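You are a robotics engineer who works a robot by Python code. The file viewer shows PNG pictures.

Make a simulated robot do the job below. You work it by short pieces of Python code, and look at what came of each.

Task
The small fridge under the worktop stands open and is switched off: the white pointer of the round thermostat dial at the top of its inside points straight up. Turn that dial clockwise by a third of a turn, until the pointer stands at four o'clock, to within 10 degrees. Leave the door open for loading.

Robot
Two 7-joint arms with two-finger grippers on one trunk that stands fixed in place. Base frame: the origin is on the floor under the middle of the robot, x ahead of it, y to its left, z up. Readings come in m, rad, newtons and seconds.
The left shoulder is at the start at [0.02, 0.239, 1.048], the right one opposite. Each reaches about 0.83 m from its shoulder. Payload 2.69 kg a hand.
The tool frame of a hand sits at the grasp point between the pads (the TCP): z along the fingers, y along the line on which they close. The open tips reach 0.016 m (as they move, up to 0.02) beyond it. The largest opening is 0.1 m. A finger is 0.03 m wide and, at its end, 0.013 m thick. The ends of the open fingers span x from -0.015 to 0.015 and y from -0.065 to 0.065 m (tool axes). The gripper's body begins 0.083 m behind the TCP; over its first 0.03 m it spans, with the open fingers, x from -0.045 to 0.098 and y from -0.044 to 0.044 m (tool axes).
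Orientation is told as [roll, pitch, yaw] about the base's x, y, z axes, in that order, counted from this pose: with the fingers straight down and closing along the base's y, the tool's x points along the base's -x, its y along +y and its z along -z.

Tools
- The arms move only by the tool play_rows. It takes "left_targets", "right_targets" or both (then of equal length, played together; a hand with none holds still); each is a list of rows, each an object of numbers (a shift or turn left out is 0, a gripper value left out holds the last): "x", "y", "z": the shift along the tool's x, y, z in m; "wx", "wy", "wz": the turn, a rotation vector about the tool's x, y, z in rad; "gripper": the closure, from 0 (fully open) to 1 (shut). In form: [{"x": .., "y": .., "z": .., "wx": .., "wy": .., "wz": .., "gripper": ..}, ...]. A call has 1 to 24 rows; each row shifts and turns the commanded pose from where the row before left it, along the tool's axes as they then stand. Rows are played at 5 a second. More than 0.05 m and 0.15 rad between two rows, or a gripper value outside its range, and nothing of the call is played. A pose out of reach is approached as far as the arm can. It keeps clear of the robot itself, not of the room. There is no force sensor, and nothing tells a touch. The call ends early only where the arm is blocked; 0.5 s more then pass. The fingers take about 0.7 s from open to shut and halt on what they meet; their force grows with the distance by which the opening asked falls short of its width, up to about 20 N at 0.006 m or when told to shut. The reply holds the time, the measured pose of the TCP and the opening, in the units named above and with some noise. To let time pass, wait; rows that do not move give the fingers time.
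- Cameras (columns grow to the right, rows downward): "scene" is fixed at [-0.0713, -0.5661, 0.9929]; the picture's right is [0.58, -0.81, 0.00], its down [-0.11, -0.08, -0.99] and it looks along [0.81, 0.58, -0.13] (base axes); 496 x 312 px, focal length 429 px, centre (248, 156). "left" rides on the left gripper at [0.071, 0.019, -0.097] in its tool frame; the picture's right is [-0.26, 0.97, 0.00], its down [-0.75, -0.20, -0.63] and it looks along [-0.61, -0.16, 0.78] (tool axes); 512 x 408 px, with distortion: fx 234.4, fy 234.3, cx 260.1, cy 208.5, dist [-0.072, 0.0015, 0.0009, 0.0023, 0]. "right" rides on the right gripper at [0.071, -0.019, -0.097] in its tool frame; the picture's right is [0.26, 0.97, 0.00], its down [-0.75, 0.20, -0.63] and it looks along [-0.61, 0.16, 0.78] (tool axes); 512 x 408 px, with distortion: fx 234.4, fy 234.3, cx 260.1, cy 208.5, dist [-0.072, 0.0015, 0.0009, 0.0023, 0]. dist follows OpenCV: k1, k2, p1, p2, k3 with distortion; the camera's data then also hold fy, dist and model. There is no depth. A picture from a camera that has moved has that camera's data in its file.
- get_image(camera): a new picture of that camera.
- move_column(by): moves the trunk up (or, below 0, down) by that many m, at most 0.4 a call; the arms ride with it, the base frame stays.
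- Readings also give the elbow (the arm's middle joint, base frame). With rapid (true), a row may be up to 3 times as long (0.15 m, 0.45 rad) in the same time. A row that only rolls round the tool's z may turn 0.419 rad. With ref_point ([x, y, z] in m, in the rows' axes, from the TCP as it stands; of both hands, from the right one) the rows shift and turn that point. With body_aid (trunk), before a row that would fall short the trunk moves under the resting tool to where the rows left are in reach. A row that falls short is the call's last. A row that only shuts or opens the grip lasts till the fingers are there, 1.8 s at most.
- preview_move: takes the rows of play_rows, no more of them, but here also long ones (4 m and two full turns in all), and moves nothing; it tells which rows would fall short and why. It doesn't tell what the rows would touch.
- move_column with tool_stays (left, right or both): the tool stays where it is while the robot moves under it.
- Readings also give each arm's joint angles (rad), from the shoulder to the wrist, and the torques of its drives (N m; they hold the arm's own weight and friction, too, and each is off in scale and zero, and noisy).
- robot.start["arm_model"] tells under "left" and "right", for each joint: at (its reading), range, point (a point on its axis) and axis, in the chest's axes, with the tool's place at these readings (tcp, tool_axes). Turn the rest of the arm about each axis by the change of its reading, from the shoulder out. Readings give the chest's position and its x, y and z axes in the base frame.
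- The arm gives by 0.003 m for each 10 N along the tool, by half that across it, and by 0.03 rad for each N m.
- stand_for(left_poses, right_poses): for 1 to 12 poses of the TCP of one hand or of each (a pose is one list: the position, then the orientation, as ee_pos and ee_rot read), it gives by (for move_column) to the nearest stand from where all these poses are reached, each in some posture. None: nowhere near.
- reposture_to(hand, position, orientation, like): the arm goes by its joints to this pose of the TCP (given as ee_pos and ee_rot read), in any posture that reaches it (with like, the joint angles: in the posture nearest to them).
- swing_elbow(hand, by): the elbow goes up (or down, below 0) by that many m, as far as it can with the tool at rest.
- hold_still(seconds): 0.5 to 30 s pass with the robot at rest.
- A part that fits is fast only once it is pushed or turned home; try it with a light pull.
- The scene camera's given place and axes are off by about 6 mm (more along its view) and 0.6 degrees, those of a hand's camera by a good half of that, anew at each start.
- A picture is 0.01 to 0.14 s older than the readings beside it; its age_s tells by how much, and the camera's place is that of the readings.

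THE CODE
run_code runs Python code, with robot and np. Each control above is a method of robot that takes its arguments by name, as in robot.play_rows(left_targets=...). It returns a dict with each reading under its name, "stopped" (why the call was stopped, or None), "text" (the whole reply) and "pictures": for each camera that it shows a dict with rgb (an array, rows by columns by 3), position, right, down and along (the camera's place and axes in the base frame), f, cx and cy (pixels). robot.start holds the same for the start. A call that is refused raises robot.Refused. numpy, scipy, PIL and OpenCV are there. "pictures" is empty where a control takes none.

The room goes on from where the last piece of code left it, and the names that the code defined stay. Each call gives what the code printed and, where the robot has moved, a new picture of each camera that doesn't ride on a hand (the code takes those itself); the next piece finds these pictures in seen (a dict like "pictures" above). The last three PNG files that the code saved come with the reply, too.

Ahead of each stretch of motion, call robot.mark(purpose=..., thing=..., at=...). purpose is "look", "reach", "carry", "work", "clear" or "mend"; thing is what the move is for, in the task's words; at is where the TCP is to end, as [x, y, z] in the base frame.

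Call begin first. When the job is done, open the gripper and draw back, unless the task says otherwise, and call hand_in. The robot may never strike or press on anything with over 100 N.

Request:
begin()

```text
The code runs in /workdir/runs/start0.
time: 0.0
left_ee_pos: [0.4295, 0.0159, 0.974]
left_ee_rot: [0.002, 0.001, 0.0]
left_grip_width: 0.0999
left_joint angles: [2.623, -0.112, 0.604, 1.623, -0.251, -1.028, 0.712]
left_joint torques: [11.8, 4.64, 1.84, -4.52, -0.05, 0.07, 0.04]
left_elbow: [0.1988, 0.1879, 1.3107]
right_ee_pos: [0.3584, -0.3753, 0.9462]
right_ee_rot: [0.002, 0.0, 0.0]
right_grip_width: 0.0999
right_joint angles: [2.922, 0.216, -0.321, 2.087, -0.178, -0.766, -0.237]
right_joint torques: [9.04, -4.97, 0.62, -4.77, -0.06, 0.01, 0.07]
right_elbow: [0.1189, -0.3162, 1.3439]
trunk travel left (down, up): [-0.275, 0.415]
chest position: [0.0188, -0.0002, 1.0464]
chest axes: [[0.9999, 0.0001, -0.0172], [-0.0001, 1.0, 0.0001], [0.0172, -0.0001, 0.9999]]
at 0 s; pictures: scene
```

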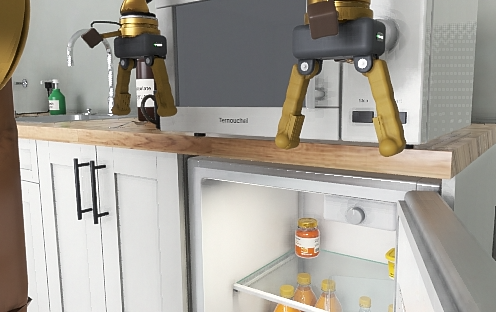

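```python
from PIL import Image
import cv2, json
print(robot.start.keys())
print(json.dumps(robot.start['arm_model'],default=lambda o:np.array(o).tolist()))
P={}
for c in ['scene','left','right']:
    r=robot.get_image(camera=c)
    p=r['pictures'][c]; P[c]=p
    print(c,{k:v for k,v in p.items() if k!='rgb'})
    im=Image.fromarray(p['rgb']); im.resize((im.width*2 if c!='scene' else im.width*3,im.height*2 if c!='scene' else im.height*3),Image.LANCZOS).save(f'{c}0.png')
```

```text
dict_keys(['stopped', 'text', 'time', 'left_ee_pos', 'left_ee_rot', 'left_grip_width', 'left_joint angles', 'left_joint torques', 'left_elbow', 'right_ee_pos', 'right_ee_rot', 'right_grip_width', 'right_joint angles', 'right_joint torques', 'right_elbow', 'trunk travel left (down, up)', 'chest position', 'chest axes', 'pictures', 'arm_model'])
{"left": {"at": [2.62253, -0.11135, 0.60406, 1.62281, -0.2508, -1.0273, 0.71122], "range": [[-1.15192, 2.96706], [-0.40143, 2.56563], [-2.56563, 2.56563], [0.03491, 2.51327], [-2.86234, 2.86234], [-2.00713, 2.00713], [-3.00197, 3.00197]], "point": [[0.0019, 0.1698, 0.0004], [0.0019, 0.2389, 0.0004], [0.0482, 0.2281, 0.0847], [0.1765, 0.1863, 0.268], [0.255, 0.1291, 0.2458], [0.3897, 0.0162, 0.1455], [0.3916, 0.0162, 0.0905]], "axis": [[0.0, -1.0, 0.0001], [-0.8767, 0.0, 0.481], [-0.478, 0.1111, -0.8713], [0.5419, 0.818, -0.193], [-0.6655, 0.5579, 0.4958], [-0.6524, -0.7575, -0.0232], [-0.0337, -0.0016, 0.9994]], "slides": [false, false, false, false, false, false, false], "tcp": [0.3966, 0.0165, -0.0594], "tool_axes": [[-0.9994, 0.0, -0.0337], [0.0, 1.0, 0.0016], [0.0337, 0.0016, -0.9994]]}, "right": {"at": [2.92116, 0.21694, -0.32166, 2.08776, -0.1775, -0.7669, -0.23736], "range": [[-1.15192, 2.96706], [-0.40143, 2.56563], [-2.56563, 2.56563], [0.03491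, 2.51327], [-2.86234, 2.86234], [-2.00713, 2.00713], [-3.00197, 3.00197]], "point": [[0.0019, -0.1697, 0.0005], [0.0019, -0.2388, 0.0005], [0.021, -0.2596, 0.093], [0.0926, -0.3173, 0.3012], [0.1775, -0.3427, 0.2556], [0.3188, -0.3756, 0.1146], [0.3207, -0.3755, 0.0596]], "axis": [[0.0, -1.0, 0.0001], [0.9794, 0.0, -0.2018], [0.1971, -0.2151, 0.9565], [0.3509, 0.9265, 0.1361], [0.6984, -0.1621, -0.6971], [-0.2352, -0.9719, -0.0096], [0.0338, 0.0017, -0.9994]], "slides": [false, false, false, false, false, false, false], "tcp": [0.3258, -0.3752, -0.0903], "tool_axes": [[-0.9994, 0.0003, -0.0338], [0.0002, 1.0, 0.0017], [0.0338, 0.0017, -0.9994]]}}
scene {'position': array([-0.0713, -0.5661,  0.9929]), 'right': array([ 0.5808, -0.814 ,  0.    ]), 'down': array([-0.108 , -0.077 , -0.9912]), 'along': array([ 0.8068,  0.5757, -0.1326]), 'f': 428.6, 'cx': 248.0, 'cy': 156.0, 'age_s': 0.089}
left {'position': array([0.3586, 0.0339, 1.0706]), 'right': array([0.2583, 0.9661, 0.0025]), 'down': array([ 0.7503, -0.2022,  0.6294]), 'along': array([ 0.6085, -0.1607, -0.7771]), 'f': 234.4, 'cx': 260.1, 'cy': 208.5, 'fy': 234.3, 'dist': array([-0.072 ,  0.0015,  0.0009,  0.0023,  0.    ]), 'model': 'radial', 'age_s': 0.053}
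right {'position': array([ 0.2873, -0.394 ,  1.0435]), 'right': array([-0.2577,  0.9662,  0.001 ]), 'down': array([0.7506, 0.1995, 0.63  ]), 'along': array([ 0.6085,  0.1632, -0.7766]), 'f': 234.4, 'cx': 260.1, 'cy': 208.5, 'fy': 234.3, 'dist': array([-0.072 ,  0.0015,  0.0009,  0.0023,  0.    ]), 'model': 'radial', 'age_s': 0.04}
at 0 s; pictures: scene0.png, left0.png, right0.png
```

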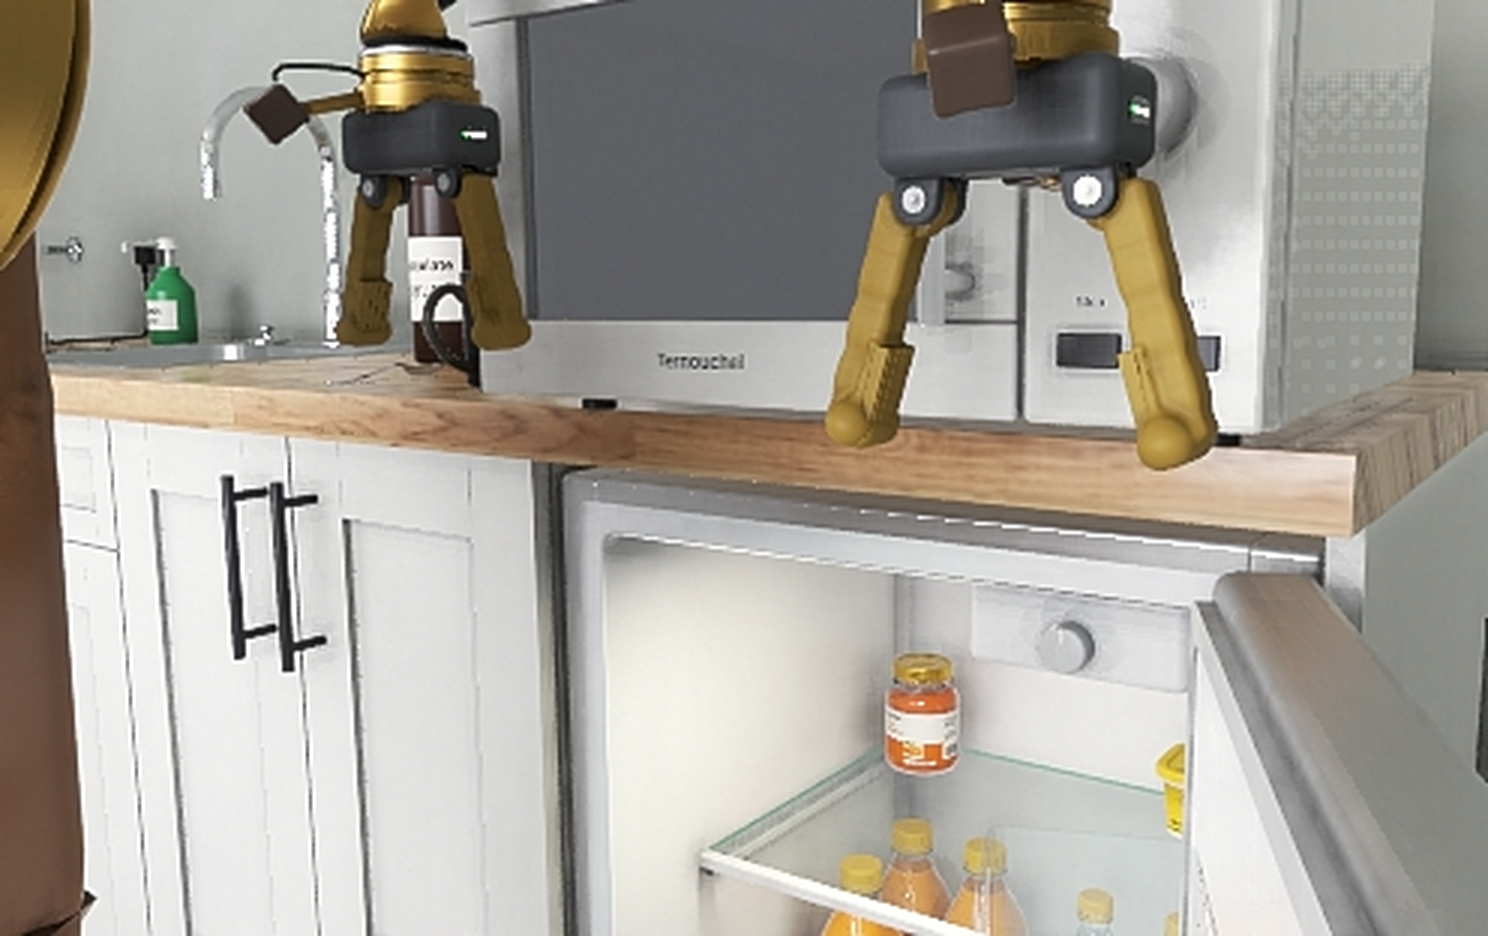

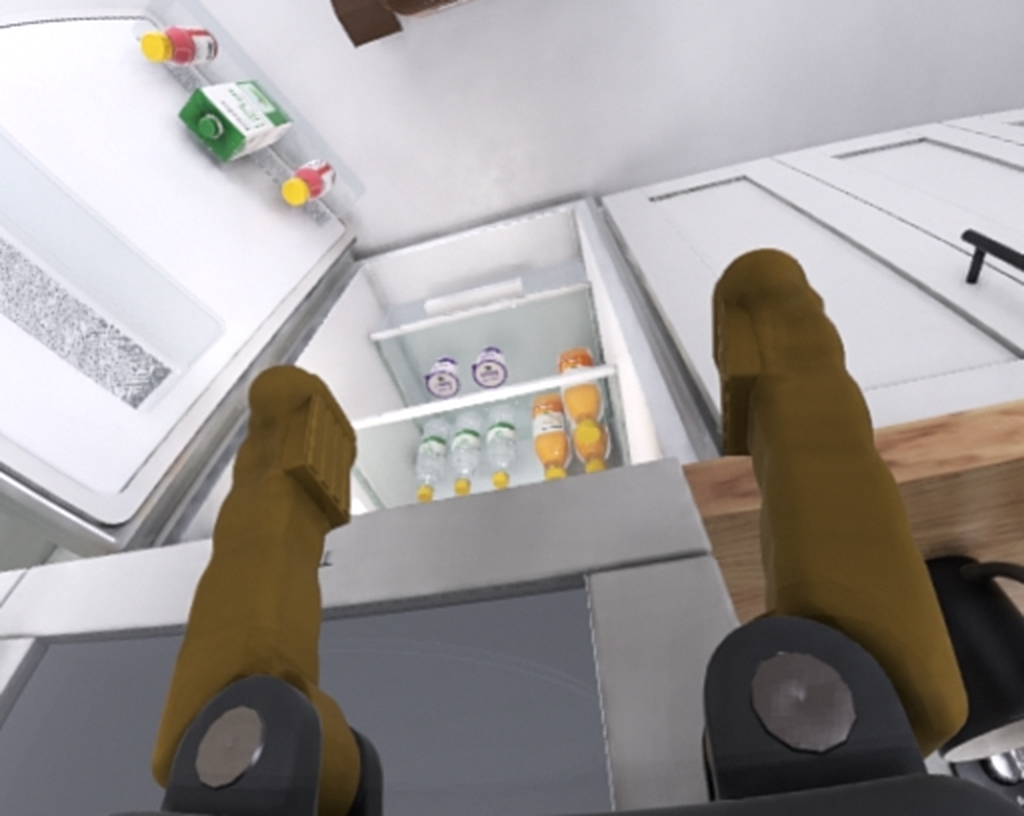

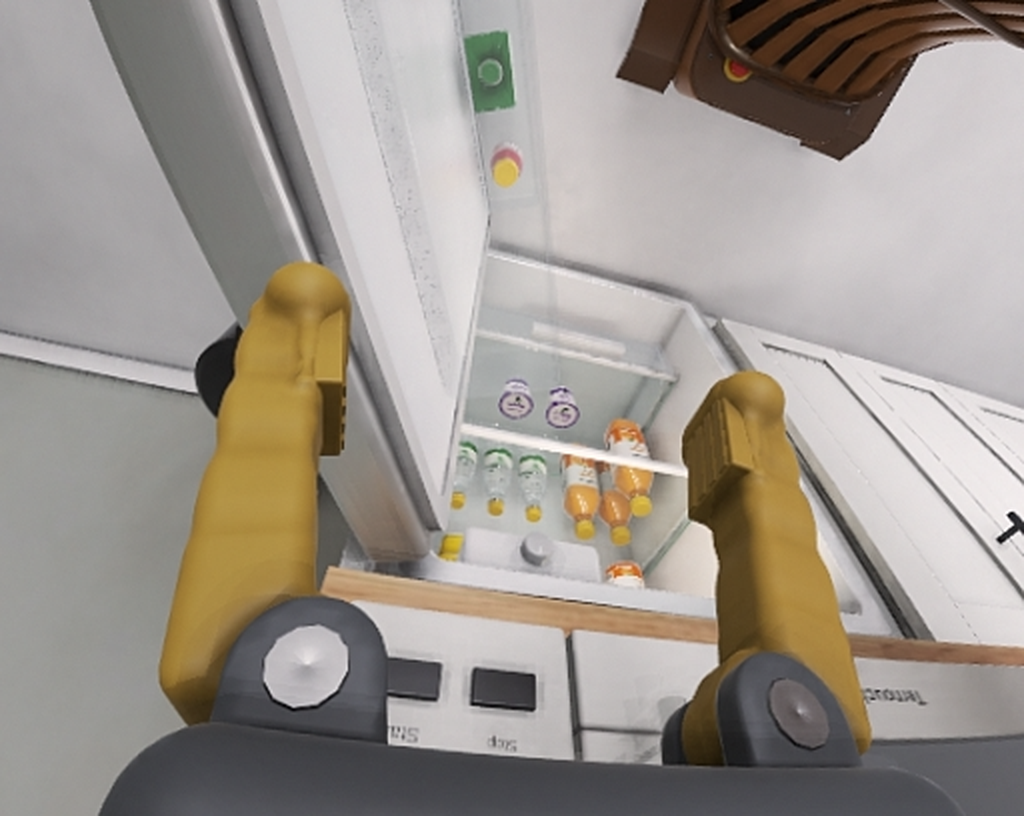

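```python
def ray(p,u,v):
    if 'dist' in p and p['dist'] is not None:
        K=np.array([[p['f'],0,p['cx']],[0,p.get('fy',p['f']),p['cy']],[0,0,1]])
        x,y=cv2.undistortPoints(np.array([[[u,v]]],float),K,np.array(p['dist'])).ravel()
    else:
        x,y=(u-p['cx'])/p['f'],(v-p['cy'])/p['f']
    d=x*np.array(p['right'])+y*np.array(p['down'])+np.array(p['along'])
    return np.array(p['position']),d/np.linalg.norm(d)
def proj(p,X):
    X=np.atleast_2d(X)-p['position']
    c=np.stack([X@p['right'],X@p['down'],X@p['along']],1)
    x,y=c[:,0]/c[:,2],c[:,1]/c[:,2]
    if 'dist' in p:
        k1,k2,p1,p2,k3=p['dist']; r2=x*x+y*y; f=1+k1*r2+k2*r2*r2
        x,y=x*f+2*p1*x*y+p2*(r2+2*x*x), y*f+p1*(r2+2*y*y)+2*p2*x*y
    return np.stack([p['f']*x+p['cx'],p.get('fy',p['f'])*y+p['cy']],1)
def tri(obs):
    A=np.zeros((3,3));b=np.zeros(3);rs=[ray(*o) for o in obs]
    for o,d in rs:
        M=np.eye(3)-np.outer(d,d);A+=M;b+=M@o
    X=np.linalg.solve(A,b)
    return X,[np.linalg.norm(np.cross(X-o,d)) for o,d in rs]
def crop(p,u0,v0,u1,v1,s,name,enh=False):
    a=p['rgb'][v0:v1,u0:u1]
    if enh:
        lo,hi=np.percentile(a,1),np.percentile(a,99.8); a=np.clip((a.astype(float)-lo)/(hi-lo)*255,0,255).astype(np.uint8)
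    Image.fromarray(a).resize(((u1-u0)*s,(v1-v0)*s),Image.BICUBIC).save(name)
crop(P['scene'],310,180,410,250,12,'a.png',True)
crop(P['right'],210,245,330,315,10,'b.png',True)
print(tri([(P['scene'],355.3,215.7),(P['right'],268.5,274)]))
```

```text
(array([ 0.6353826 , -0.28927065,  0.78771127]), [np.float64(0.00421653492039273), np.float64(0.004216534920392749)])
at 0 s; pictures: a.png, b.png
```

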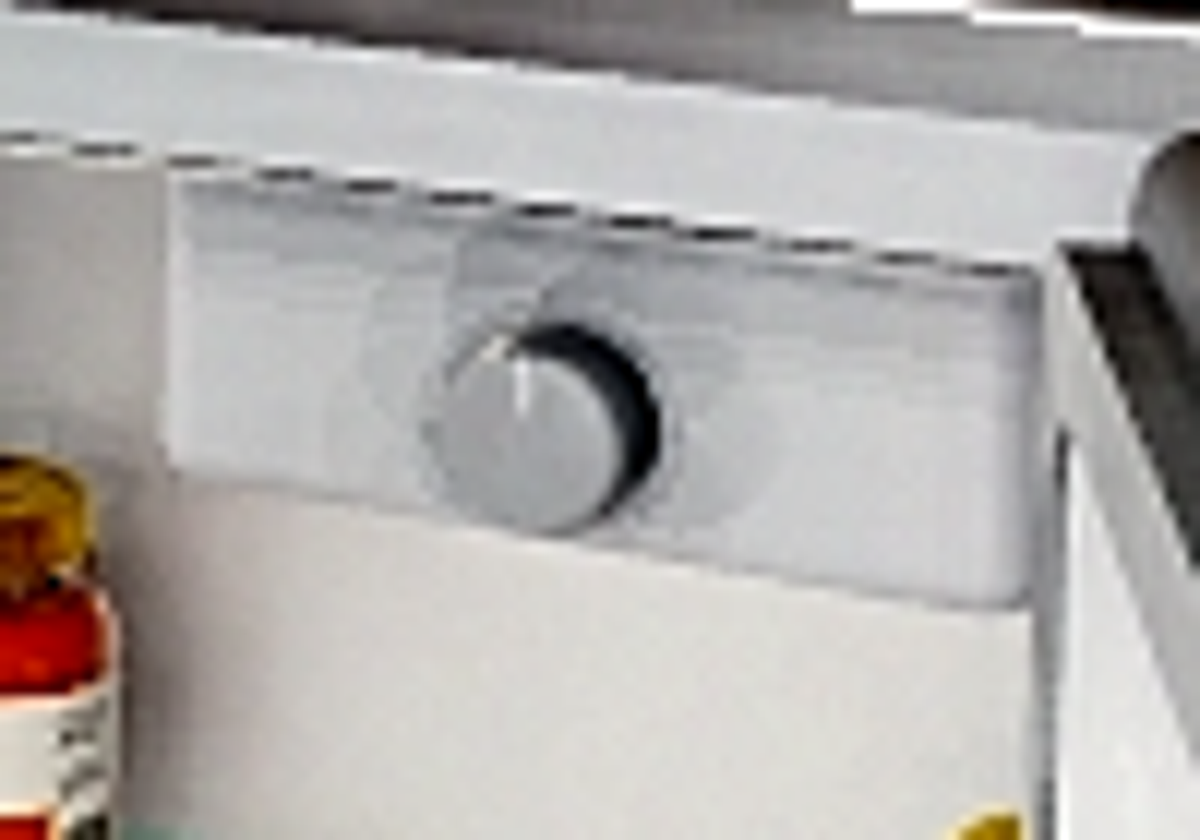

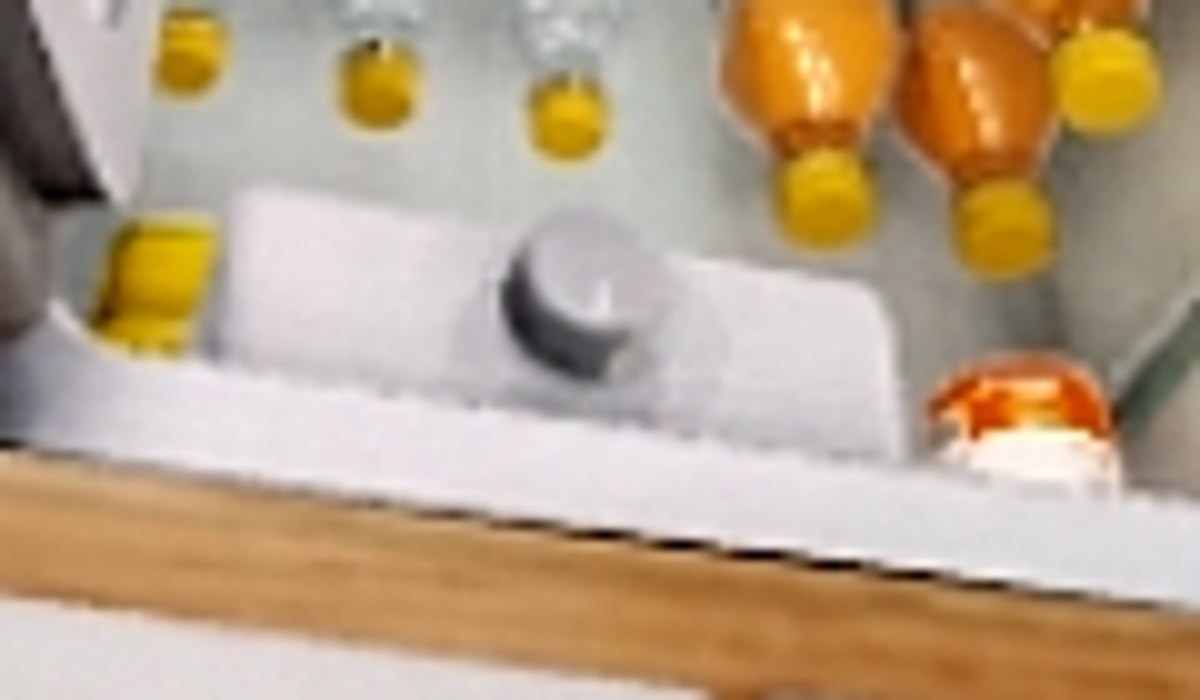

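```python
S,R_,L=P['scene'],P['right'],P['left']
def sa(x,y): return (S,310+x/12,180+y/12)
def rb(x,y): return (R_,210+x/10,245+y/10)
print('face',tri([sa(522,440),rb(590,268)]))
print('ptr tip',tri([sa(522,362),rb(600,315)]))
print('house BL',tri([sa(168,468),rb(880,285)]))
print('house BR',tri([sa(1020,605),rb(238,188)]))
print('worktop corner top',tri([(S,1356/3,455/3),(R_,322/2,592/2)]))
print('worktop corner bot',tri([(S,1353/3,535/3),(R_,330/2,567/2)]))
print('stop btn',tri([(S,1088/3,351/3),(R_,503/2,689/2)]))
print('mw gap bottom',tri([(S,1020/3,420/3),(R_,570/2,632/2)]))
print('logo',tri([(S,701/3,361/3),(R_,890/2,695/2)]))
print('fridge inner TL',tri([(S,604/3,536/3),(R_,858/2,612/2)]))
def plane(p,u,v,n,d):
    o,r=ray(p,u,v); n=np.array(n,float); return o+r*(d-n@o)/(n@r)
for uv in [(60,378),(480,398),(900,425),(1356,455)]:
    print(uv,plane(S,uv[0]/3,uv[1]/3,[0,0,1],0.91))
crop(R_,140,230,480,350,4,'b.png')
crop(S,180,130,496,312,5,'a.png')
```

```text
face (array([ 0.62824476, -0.2896236 ,  0.78771272]), [np.float64(0.003450782299505502), np.float64(0.00345078229950568)])
ptr tip (array([ 0.62509935, -0.28976256,  0.80004656]), [np.float64(0.004101227222868128), np.float64(0.004101227222868078)])
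house BL (array([ 0.64140382, -0.22687346,  0.77061852]), [np.float64(0.003923575079450156), np.float64(0.003923575079450092)])
house BR (array([ 0.64937974, -0.35404069,  0.76818458]), [np.float64(0.005453773930961262), np.float64(0.005453773930961264)])
worktop corner top (array([ 0.54571883, -0.44894165,  0.91514301]), [np.float64(0.012234238054716226), np.float64(0.012234238054716124)])
worktop corner bot (array([ 0.57293202, -0.44975885,  0.87847438]), [np.float64(0.006243701068439726), np.float64(0.00624370106843979)])
stop btn (array([ 0.49560805, -0.34960391,  0.96672285]), [np.float64(0.003695444619492329), np.float64(0.0036954446194924066)])
mw gap bottom (array([ 0.50028514, -0.31546057,  0.9339905 ]), [np.float64(0.0035902083041192685), np.float64(0.003590208304119226)])
logo (array([ 0.48714284, -0.13872876,  0.9578327 ]), [np.float64(0.00010315507743607464), np.float64(0.00010315507743607282)])
fridge inner TL (array([0.62354893, 0.05347043, 0.81747122]), [np.float64(0.002187709293045892), np.float64(0.0021877092930457503)])
(60, 378) [0.59141416 0.76368149 0.91      ]
(480, 398) [0.65970982 0.22140638 0.91      ]
(900, 425) [ 0.66297066 -0.16639089  0.91      ]
(1356, 455) [ 0.6620365  -0.43825181  0.91      ]
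at 0 s; pictures: b.png, a.png
```

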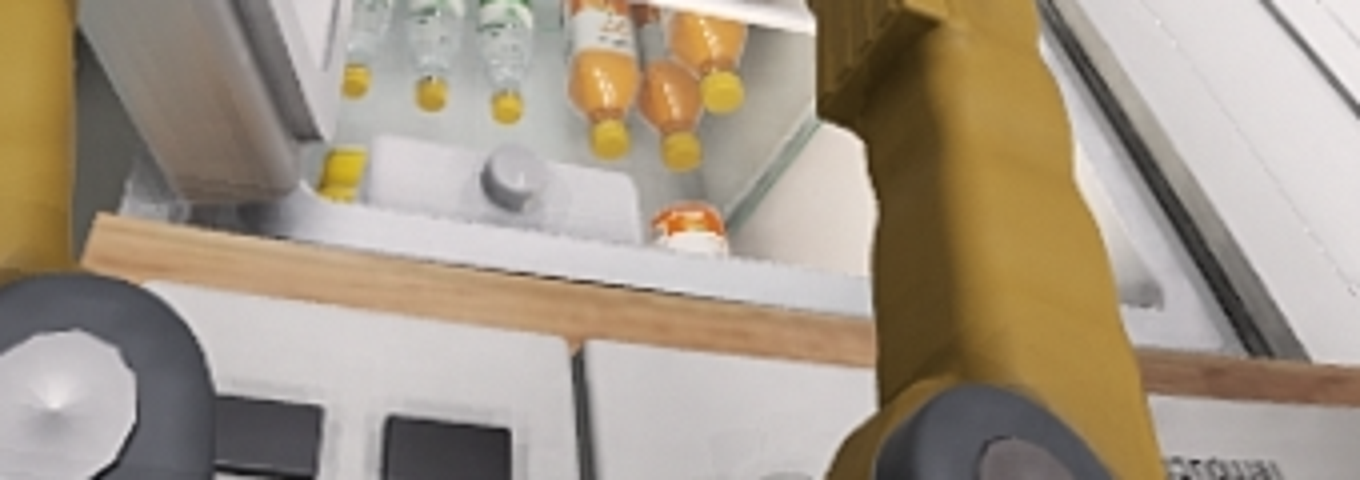

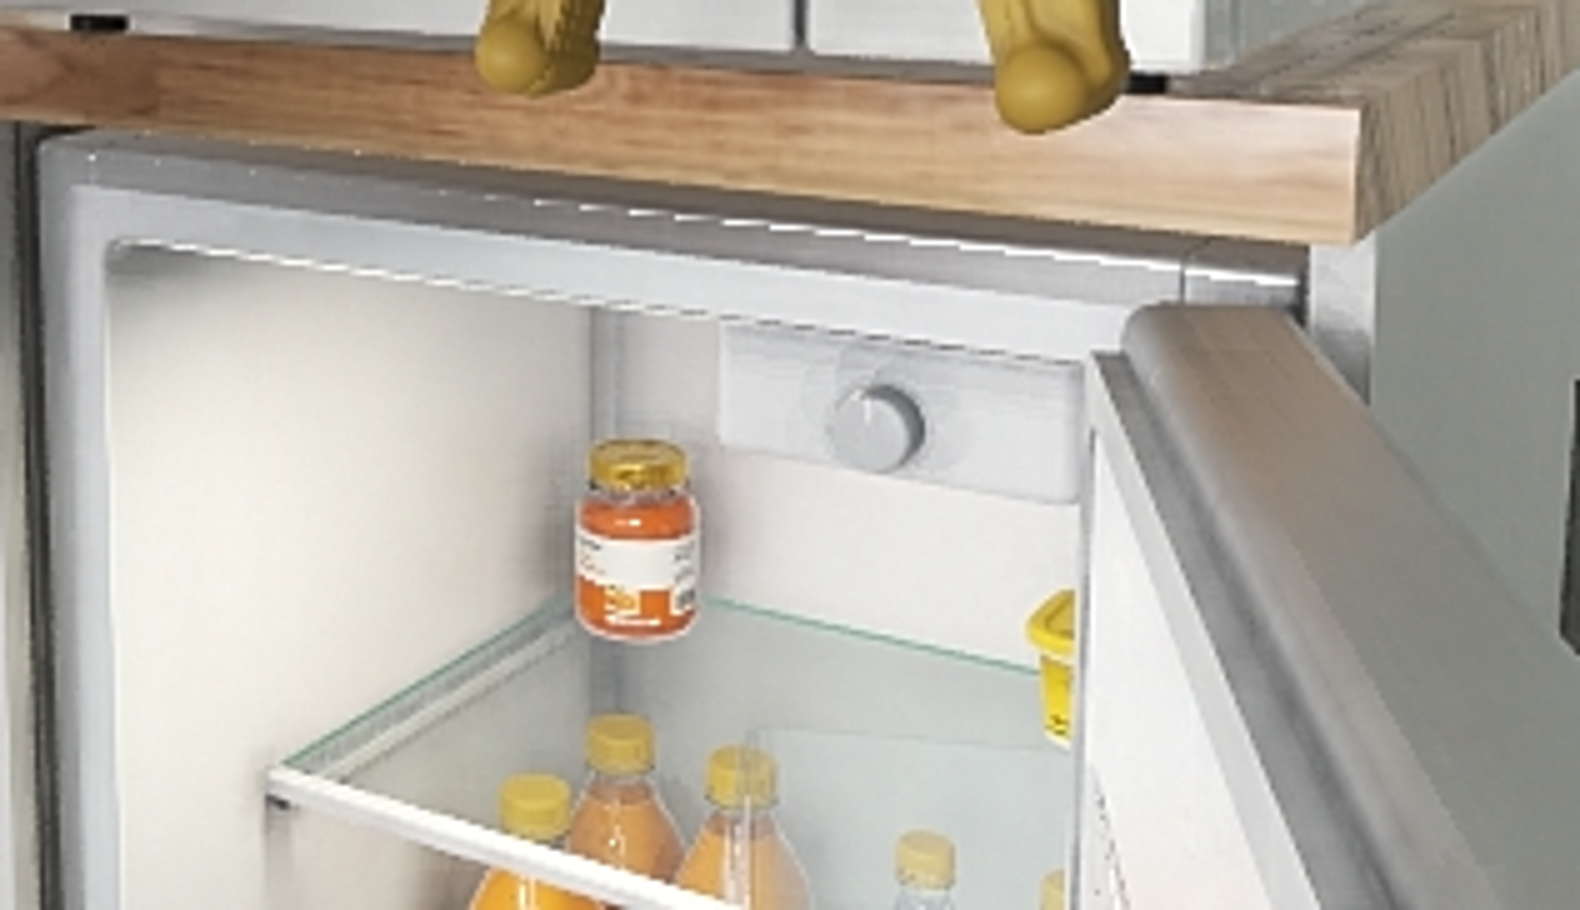

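```python
def lplane(p,a,b):
    o,d1=ray(p,*a);_,d2=ray(p,*b);n=np.cross(d1,d2);n/=np.linalg.norm(n);return n,n@o
def hdir(p,a,b):
    n,_=lplane(p,a,b);d=np.cross(n,[0,0,1]);d/=np.linalg.norm(d);return np.degrees(np.arctan2(d[1],d[0]))%180
def rc(x,y): return (140+x/4,230+y/4)
def sc(x,y): return (180+x/5,130+y/5)
print('worktop bot edge R',hdir(R_,rc(100,212),rc(1355,366)))
print('frame inner top R',hdir(R_,rc(370,205),rc(865,275)))
print('house bottom R',hdir(R_,rc(385,137),rc(625,172)))
print('worktop bot edge S',hdir(S,sc(0,120),sc(1350,243)))
print('frame inner top S',hdir(S,sc(130,242),sc(1080,362)))
print('shelf S',hdir(S,sc(275,768),sc(700,905)))
print('fridge bottom R',hdir(R_,(490/2,245/2),(690/2,300/2)))
print('fridge bottom L',hdir(L,(360/2,260/2),(585/2,200/2)))
print('worktop L',hdir(L,(690/2,464/2),(1020/2,402/2)))
def inter(pl1,pl2,y):
    A=np.array([pl1[0],pl2[0],[0,1,0]]);return np.linalg.solve(A,[pl1[1],pl2[1],y])
for y in (-0.4,-0.29,0):
  print('worktop bot',inter(lplane(R_,rc(100,212),rc(1355,366)),lplane(S,sc(0,120),sc(1350,243)),y))
  print('frame inner',inter(lplane(R_,rc(370,205),rc(865,275)),lplane(S,sc(130,242),sc(1080,362)),y))
crop(L,0,0,260,300,4,'a.png',True)
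crop(R_,30,0,300,300,4,'b.png',True)
```

```text
worktop bot edge R 90.08714162440741
frame inner top R 90.12717407699606
house bottom R 91.45527070821547
worktop bot edge S 92.87776015334519
frame inner top S 92.79645229152739
shelf S 89.11744688405095
fridge bottom R 89.6028335833031
fridge bottom L 89.16020233110314
worktop L 89.1273876226321
worktop bot [ 0.55259345 -0.4         0.88510563]
frame inner [ 0.61116416 -0.4         0.82880893]
worktop bot [ 0.55456934 -0.29        0.88382599]
frame inner [ 0.6137854  -0.29        0.82690937]
worktop bot [0.55977849 0.         0.8804524 ]
frame inner [0.62069593 0.         0.82190143]
at 0 s; pictures: a.png, b.png
```

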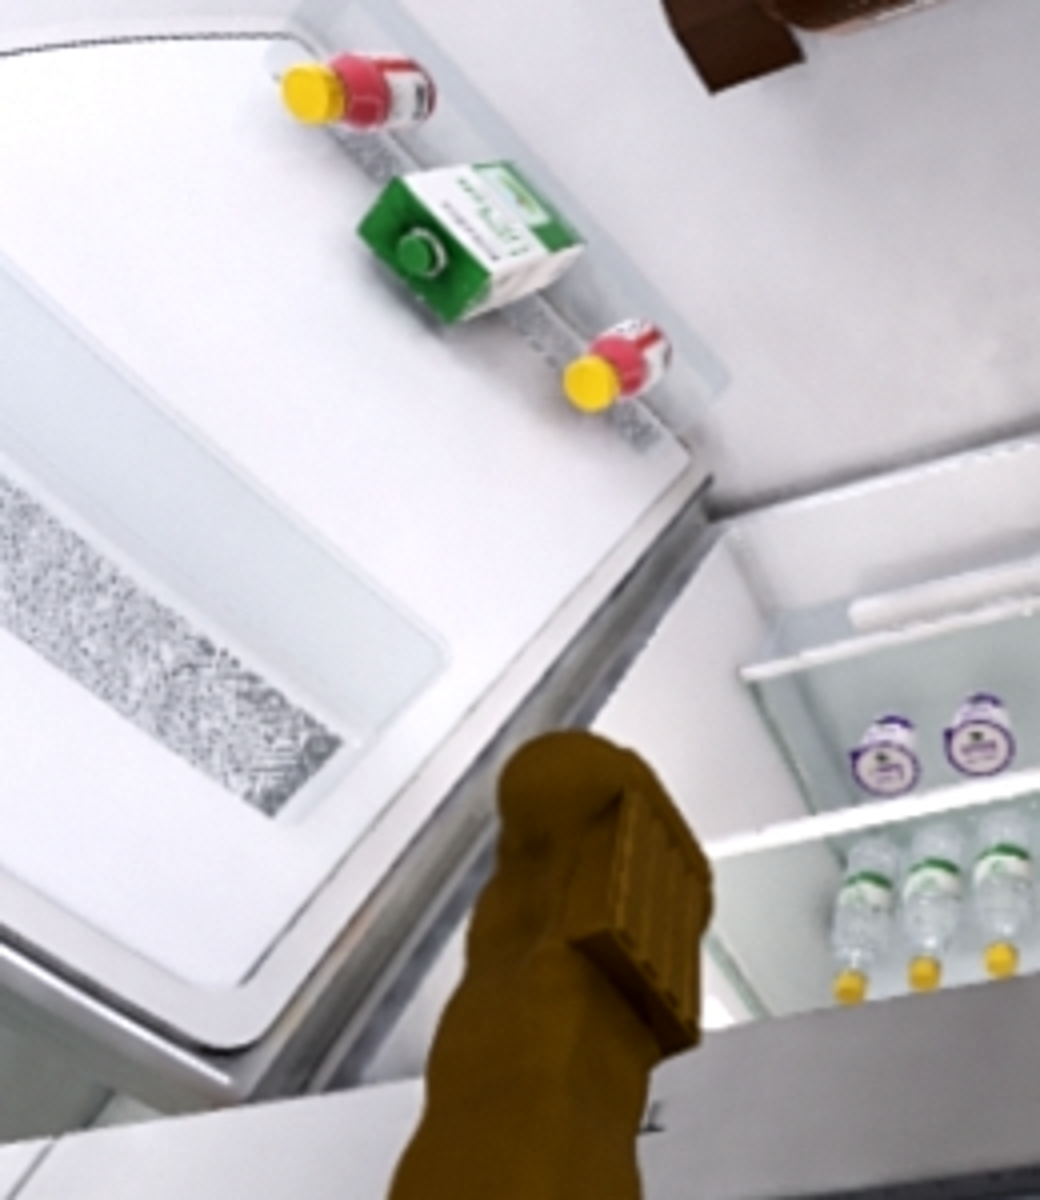

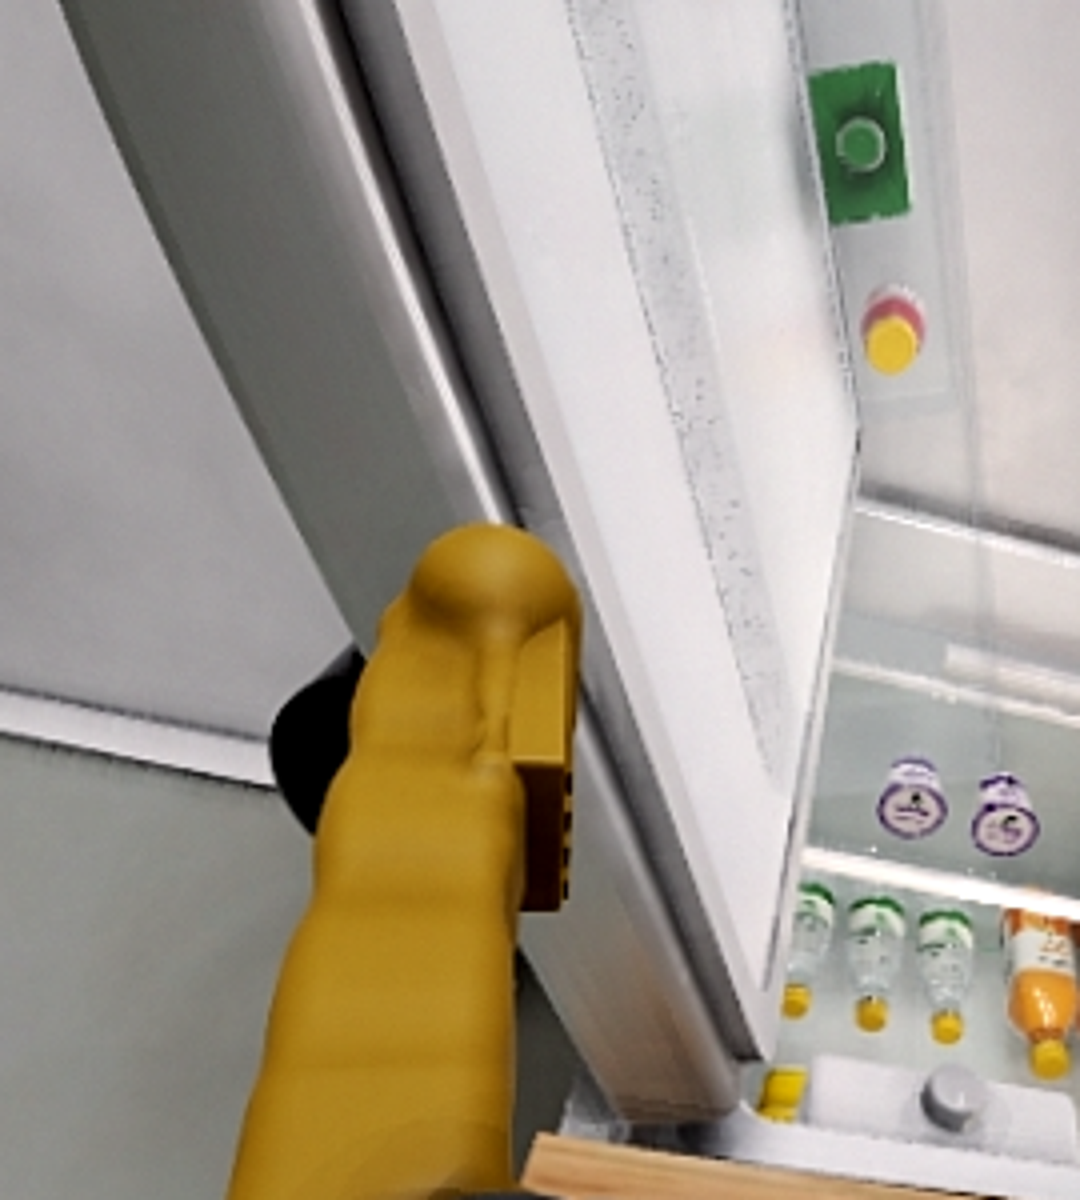

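```python
def la(x,y): return (x/4,y/4)
def rd(x,y): return (30+x/4,y/4)
print('gasket corner',tri([(S,*sc(1090,352)),(R_,*rd(765,1060)),(L,*la(235,1045))]))
print('gasket corner LR',tri([(R_,*rd(765,1060)),(L,*la(235,1045))]))
def interx(pls,x):
    A=np.array([p[0][1:] for p in pls]);b=np.array([p[1]-p[0][0]*x for p in pls]);return x,np.linalg.lstsq(A,b,rcond=None)[0]
g=[lplane(R_,rd(765,1060),rd(395,0)),lplane(L,la(205,1042),la(0,920)),lplane(S,sc(1095,355),sc(1378,905))]
t=[lplane(R_,rd(715,1090),rd(305,0)),lplane(L,la(235,1085),la(0,950))]
for x in (0.55,0.4,0.25,0.1): print('gasket',interx(g,x),'top',interx(t,x))
print('shelf top corner at door',tri([(R_,*rd(775,790)),(L,*la(272,815))]))
s=[lplane(R_,rd(995,700),rd(945,0)),lplane(L,la(440,640),la(0,260))]
for x in (0.55,0.4,0.25,0.1): print('shelf',interx(s,x))
print('bottle',tri([(R_,*rd(890,345)),(L,*la(590,383))]))
print('shelf in fridge',inter(lplane(R_,(470/2,430/2),(680/2,470/2)),lplane(L,(360/2,424/2),(610/2,371/2)),-0.29), inter(lplane(R_,(470/2,430/2),(680/2,470/2)),lplane(S,sc(275,775),sc(700,912)),-0.1))
```

```text
gasket corner (array([ 0.56585034, -0.38060144,  0.83785087]), [np.float64(0.0066746315955674065), np.float64(0.003987540981558551), np.float64(0.003069250172119483)])
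gasket corner LR (array([ 0.56398345, -0.37732483,  0.83638302]), [np.float64(4.873967892530651e-05), np.float64(4.8739678925390085e-05)])
gasket (0.55, array([-0.38745304,  0.84040206])) top (0.55, array([-0.40345281,  0.84236359]))
gasket (0.4, array([-0.44969601,  0.8396995 ])) top (0.4, array([-0.45990121,  0.84457221]))
gasket (0.25, array([-0.51193898,  0.83899694])) top (0.25, array([-0.51634961,  0.84678082]))
gasket (0.1, array([-0.57418195,  0.83829437])) top (0.1, array([-0.57279801,  0.84898944]))
shelf top corner at door (array([ 0.51755571, -0.39200461,  0.73487418]), [np.float64(0.003590925996024485), np.float64(0.0035909259960247584)])
shelf (0.55, array([-0.28104389,  0.65943479]))
shelf (0.4, array([-0.33896047,  0.66216116]))
shelf (0.25, array([-0.39687705,  0.66488752]))
shelf (0.1, array([-0.45479363,  0.66761389]))
bottle (array([ 0.43927495, -0.37617383,  0.2469876 ]), [np.float64(0.003167012432015744), np.float64(0.003167012432015805)])
shelf in fridge [ 0.73563019 -0.29        0.52478253] [ 0.7191869  -0.1         0.54177905]
at 0 s; pictures: none, as the robot has not moved
```

```python
from scipy.spatial.transform import Rotation as Rot, Slerp
s=[lplane(R_,rd(995,700),rd(945,0)),lplane(L,la(355,735),la(0,450))]
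for x in (0.5,0.4,0.25,0.1): print('shelf top',interx(s,x))
print('corner top',plane(L,*la(360,737),[0,0,1],0.735),'corner bot',plane(L,*la(445,650),[0,0,1],0.68))
crop(R_,180,290,440,408,5,'b.png',True)
crop(S,260,0,420,150,7,'a.png',True)
R0=np.diag([-1.,1,-1])
def Rof(rpy): return Rot.from_euler('xyz',rpy).as_matrix()@R0
def rpyof(R): return Rot.from_matrix(R@R0.T).as_euler('xyz')
Rf=np.array([[0,0,1],[0,1,0],[-1,0,0]],float)  # columns: tool x=-z, y=+y, z=+x
def Rroll(deg): return Rf@Rot.from_euler('z',deg,degrees=True).as_matrix()
def rows_from(p0,Rr0,poses,grips=None):
    rows=[];p,Rr=np.array(p0),Rr0
    for i,(q,Q) in enumerate(poses):
        d=Rr.T@(q-p);w=Rot.from_matrix(Rr.T@Q).as_rotvec()
        r=dict(x=d[0],y=d[1],z=d[2],wx=w[0],wy=w[1],wz=w[2])
        if grips is not None: r['gripper']=grips[i]
        rows.append({k:float(v) for k,v in r.items()});p,Rr=q,Q
    return rows
p0=np.array(robot.start['right_ee_pos']);Rs=Rof(robot.start['right_ee_rot'])
p1=np.array([0.545,-0.283,0.795]);R1=Rroll(30)
sl=Slerp([0,1],Rot.from_matrix([Rs,R1]))
N=15
def ease(t): return 0.5*t+0.5*(3*t*t-2*t**3)
ctrl=[p0,np.array([0.39,-0.30,0.90]),np.array([0.47,-0.275,0.81]),p1]
def bez(c,t): return (1-t)**3*c[0]+3*(1-t)**2*t*c[1]+3*(1-t)*t*t*c[2]+t**3*c[3]
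poses=[(bez(ctrl,ease(t)),sl(ease(t)).as_matrix()) for t in np.linspace(0,1,N+1)[1:]]
rows=rows_from(p0,Rs,poses,np.linspace(0,0.48,N+1)[1:])
print(max(np.linalg.norm([r['wx'],r['wy'],r['wz']]) for r in rows))
pin=np.array([0.622,-0.289,0.788])
ext=[(pin,R1),(pin,Rroll(90)),(pin,Rroll(150))]
r=robot.preview_move(right_targets=rows_from(p0,Rs,poses+ext));print(r)
```

```text
shelf top (0.5, array([-0.30278447,  0.74048264]))
shelf top (0.4, array([-0.34133885,  0.74043491]))
shelf top (0.25, array([-0.39917041,  0.74036332]))
shelf top (0.1, array([-0.45700197,  0.74029172]))
corner top [ 0.48920802 -0.31245483  0.735     ] corner bot [ 0.48101898 -0.29233246  0.68      ]
0.1363231807042544
{'stopped': None, 'text': 'every row is in reach', 'every row is in reach': '', 'pictures': {}}
at 0 s; pictures: scene, b.png, a.png
```

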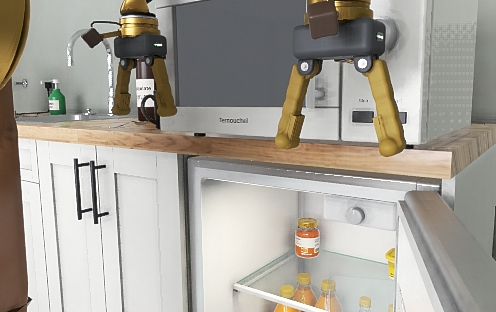

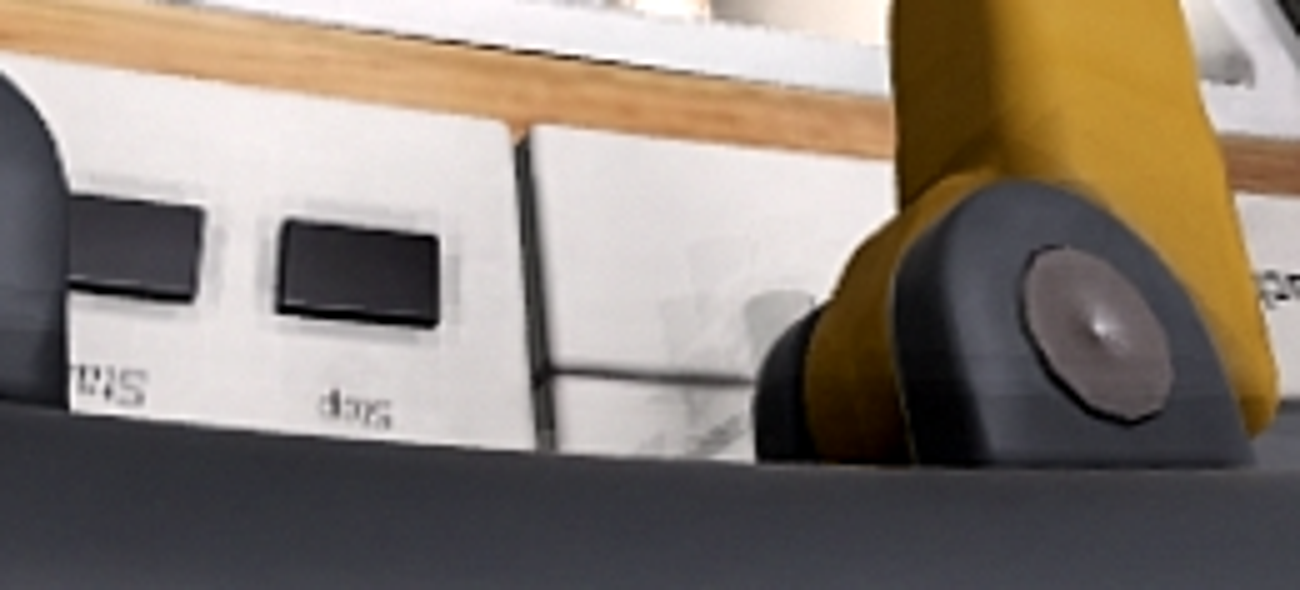

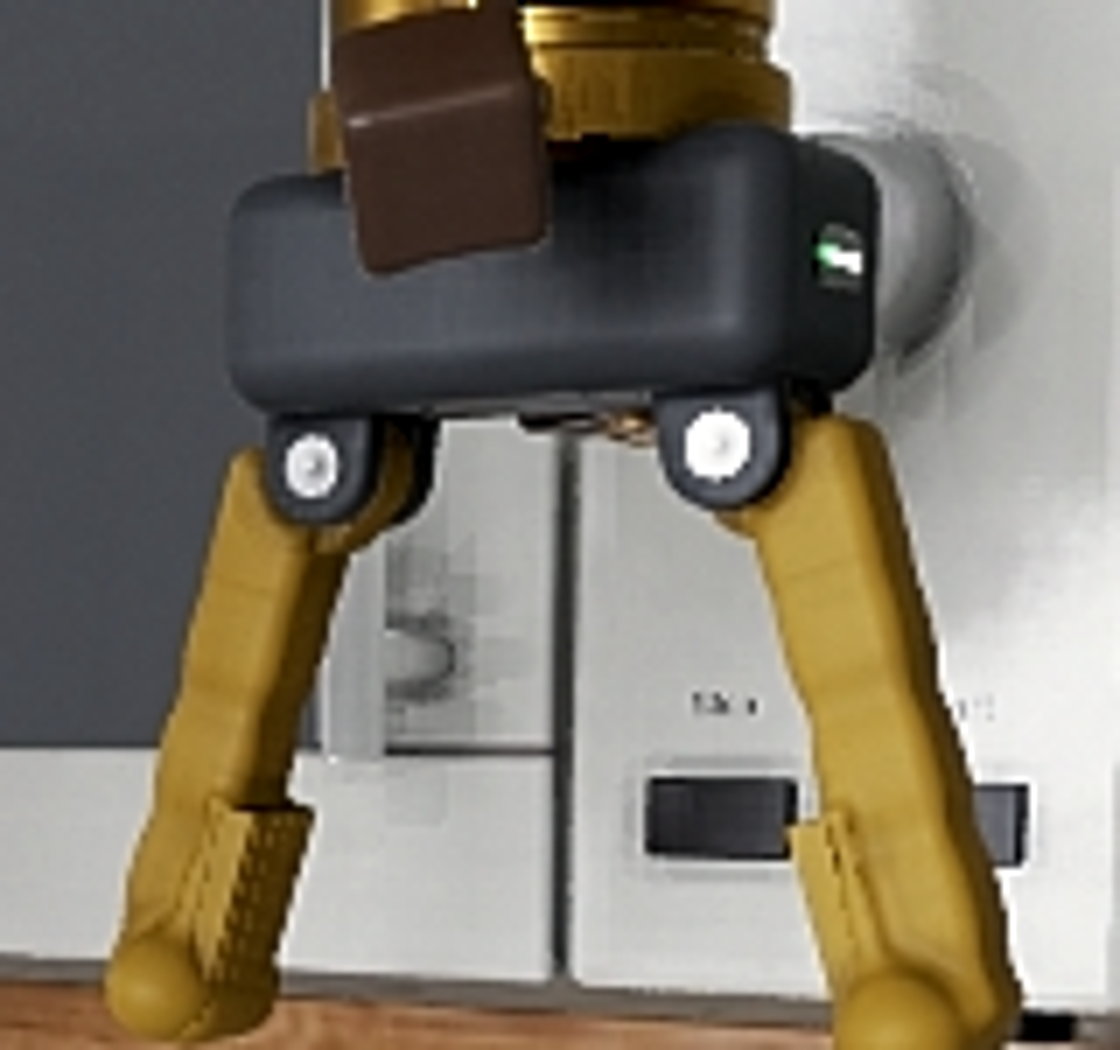

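```python
AM=robot.start['arm_model']['right']
def fk(q,st=robot.start):
    T=np.eye(4);pts=[];axs=[]
    for a,pt,ax,qq in zip(AM['at'],AM['point'],AM['axis'],q):
        pt=np.array(pt);ax=np.array(ax)/np.linalg.norm(ax)
        pts.append(T[:3,:3]@pt+T[:3,3]);axs.append(T[:3,:3]@ax)
        Rj=Rot.from_rotvec(ax*(qq-a)).as_matrix();Tj=np.eye(4);Tj[:3,:3]=Rj;Tj[:3,3]=pt-Rj@pt;T=T@Tj
    C=np.array(st['chest axes']).T;c=np.array(st['chest position'])
    tcp=T[:3,:3]@np.array(AM['tcp'])+T[:3,3];Rt=T[:3,:3]@np.array(AM['tool_axes']).T
    return C@tcp+c,C@Rt,np.array(pts)@C.T+c,np.array(axs)@C.T
q=np.array(robot.start['right_joint angles']);print(fk(q)[:2])
rng=np.array(AM['range'])
def ik(q,p,Q,st=robot.start):
    for _ in range(60):
        t,Rt,pts,axs=fk(q,st)
        e=np.r_[p-t,0.3*Rot.from_matrix(Q@Rt.T).as_rotvec()]
        J=np.r_[np.cross(axs,t-pts).T,0.3*axs.T]
        q=np.clip(q+J.T@np.linalg.solve(J@J.T+1e-4*np.eye(6),e)*0.5,rng[:,0],rng[:,1])
    return q
np.set_printoptions(precision=3,suppress=True,linewidth=160)
for p,Q in poses+ext:
    q=ik(q,p,Q);t,Rt,pts,_=fk(q);print(t,q,'elb',pts[3],'wr',pts[5],'cam',p+Q@[0.085,-0.019,-0.1])
print('handle',plane(S,260+355/7,760/7,[1,0,0],0.46),plane(S,260+450/7,655/7,[1,0,0],0.495))
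```

```text
(array([ 0.34369522, -0.37540463,  0.95106863]), array([[-9.99837072e-01, -5.98311462e-04,  1.90852470e-02],
       [-5.49862459e-04,  1.00000128e+00,  2.23677638e-04],
       [-1.90858403e-02,  2.02855728e-04, -9.99838612e-01]]))
[ 0.362 -0.367  0.94 ] [ 2.879  0.229 -0.289  2.071 -0.153 -0.704 -0.214] elb [ 0.129 -0.32   1.341] wr [ 0.35  -0.37   1.145] cam [ 0.271 -0.386  1.035]
[ 0.368 -0.356  0.933] [ 2.889  0.242 -0.277  2.127 -0.134 -0.586 -0.196] elb [ 0.126 -0.324  1.341] wr [ 0.34  -0.364  1.135] cam [ 0.269 -0.375  1.019]
[ 0.376 -0.344  0.923] [ 2.891  0.262 -0.261  2.19  -0.115 -0.436 -0.179] elb [ 0.125 -0.33   1.34 ] wr [ 0.328 -0.356  1.122] cam [ 0.269 -0.363  0.999]
[ 0.386 -0.333  0.91 ] [ 2.876  0.293 -0.24   2.253 -0.097 -0.255 -0.165] elb [ 0.129 -0.339  1.335] wr [ 0.317 -0.348  1.103] cam [ 0.271 -0.35   0.975]
[ 0.398 -0.321  0.897] [ 2.838  0.338 -0.211  2.311 -0.084 -0.046 -0.156] elb [ 0.139 -0.352  1.326] wr [ 0.307 -0.34   1.079] cam [ 0.276 -0.337  0.947]
[ 0.412 -0.311  0.882] [ 2.77   0.399 -0.172  2.356 -0.083  0.184 -0.153] elb [ 0.155 -0.369  1.311] wr [ 0.299 -0.332  1.051] cam [ 0.284 -0.324  0.916]
[ 0.427 -0.302  0.867] [ 2.669  0.471 -0.12   2.379 -0.099  0.423 -0.153] elb [ 0.177 -0.388  1.288] wr [ 0.293 -0.324  1.02 ] cam [ 0.296 -0.311  0.884]
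[ 0.444 -0.294  0.851] [ 2.537  0.546 -0.051  2.376 -0.139  0.655 -0.153] elb [ 0.201 -0.408  1.256] wr [ 0.29  -0.317  0.986] cam [ 0.311 -0.3    0.852]
[ 0.461 -0.289  0.837] [ 2.385  0.607  0.029  2.345 -0.199  0.864 -0.146] elb [ 0.225 -0.422  1.219] wr [ 0.291 -0.31   0.95 ] cam [ 0.33  -0.289  0.821]
[ 0.478 -0.285  0.825] [ 2.227  0.643  0.113  2.289 -0.27   1.042 -0.128] elb [ 0.245 -0.43   1.182] wr [ 0.296 -0.304  0.916] cam [ 0.35  -0.28   0.793]
[ 0.495 -0.283  0.815] [ 2.081  0.653  0.191  2.214 -0.337  1.187 -0.098] elb [ 0.261 -0.431  1.148] wr [ 0.303 -0.298  0.883] cam [ 0.371 -0.273  0.768]
[ 0.511 -0.282  0.807] [ 1.956  0.646  0.256  2.129 -0.392  1.303 -0.063] elb [ 0.274 -0.427  1.119] wr [ 0.312 -0.293  0.854] cam [ 0.393 -0.267  0.748]
[ 0.524 -0.282  0.801] [ 1.856  0.629  0.309  2.044 -0.432  1.394 -0.027] elb [ 0.284 -0.421  1.095] wr [ 0.322 -0.289  0.829] cam [ 0.413 -0.262  0.732]
[ 0.536 -0.282  0.797] [ 1.78   0.611  0.349  1.966 -0.459  1.461  0.006] elb [ 0.291 -0.416  1.076] wr [ 0.331 -0.285  0.81 ] cam [ 0.431 -0.259  0.72 ]
[ 0.545 -0.283  0.795] [ 1.725  0.595  0.379  1.901 -0.476  1.507  0.032] elb [ 0.295 -0.411  1.062] wr [ 0.34  -0.283  0.795] cam [ 0.445 -0.257  0.712]
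[ 0.622 -0.289  0.788] [ 1.672  0.515  0.433  1.594 -0.432  1.29   0.121] elb [ 0.309 -0.387  1.049] wr [ 0.417 -0.289  0.788] cam [ 0.522 -0.263  0.705]
[ 0.622 -0.289  0.788] [ 1.527  0.694  0.744  1.594 -0.572  1.178  0.953] elb [ 0.28  -0.43   1.013] wr [ 0.417 -0.289  0.788] cam [ 0.522 -0.204  0.769]
[ 0.622 -0.289  0.788] [ 1.354  0.797  1.035  1.594 -0.663  1.076  1.841] elb [ 0.255 -0.452  0.98 ] wr [ 0.417 -0.289  0.788] cam [ 0.522 -0.23   0.852]
handle [ 0.46  -0.293  0.979] [ 0.495 -0.296  1.   ]
at 0 s; pictures: none, as the robot has not moved
```

```python
robot.mark(purpose="reach",thing="thermostat dial",at=[float(v) for v in p1])
r1=robot.play_rows(right_targets=rows);print(r1['text'])
g=robot.get_image(camera='right');H1=g['pictures']['right']
crop(H1,0,0,512,408,2,'a.png')
u,v=proj(H1,[0.628,-0.2896,0.7877])[0];print(u,v)
crop(H1,int(u)-60,int(v)-50,int(u)+60,int(v)+50,9,'b.png',True)
```

```text
time: 4.3
left_ee_pos: [0.4298, 0.017, 0.9732]
left_ee_rot: [0.002, 0.002, 0.0]
left_grip_width: 0.0999
left_joint angles: [2.621, -0.11, 0.602, 1.625, -0.251, -1.026, 0.71]
left_joint torques: [11.63, 4.75, 1.79, -4.64, -0.06, 0.08, 0.02]
left_elbow: [0.1981, 0.1866, 1.3118]
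right_ee_pos: [0.5427, -0.2825, 0.7948]
right_ee_rot: [1.57, -1.046, -1.569]
right_grip_width: 0.0522
right_joint angles: [1.738, 0.616, 0.365, 1.962, -0.501, 1.559, 0.014]
right_joint torques: [14.15, -0.44, 3.42, 0.23, -0.6, 1.08, 0.04]
right_elbow: [0.2878, -0.4182, 1.0639]
right joints allow a turn about the tool's z of: [3.491, -3.142]
trunk travel left (down, up): [-0.275, 0.415]
chest position: [0.0188, -0.0002, 1.0464]
chest axes: [[0.9999, 0.0001, -0.0172], [-0.0001, 1.0, 0.0001], [0.0172, -0.0001, 0.9999]]
248.33561914860127 132.4760058851479
at 4 s; pictures: scene, a.png, b.png
```

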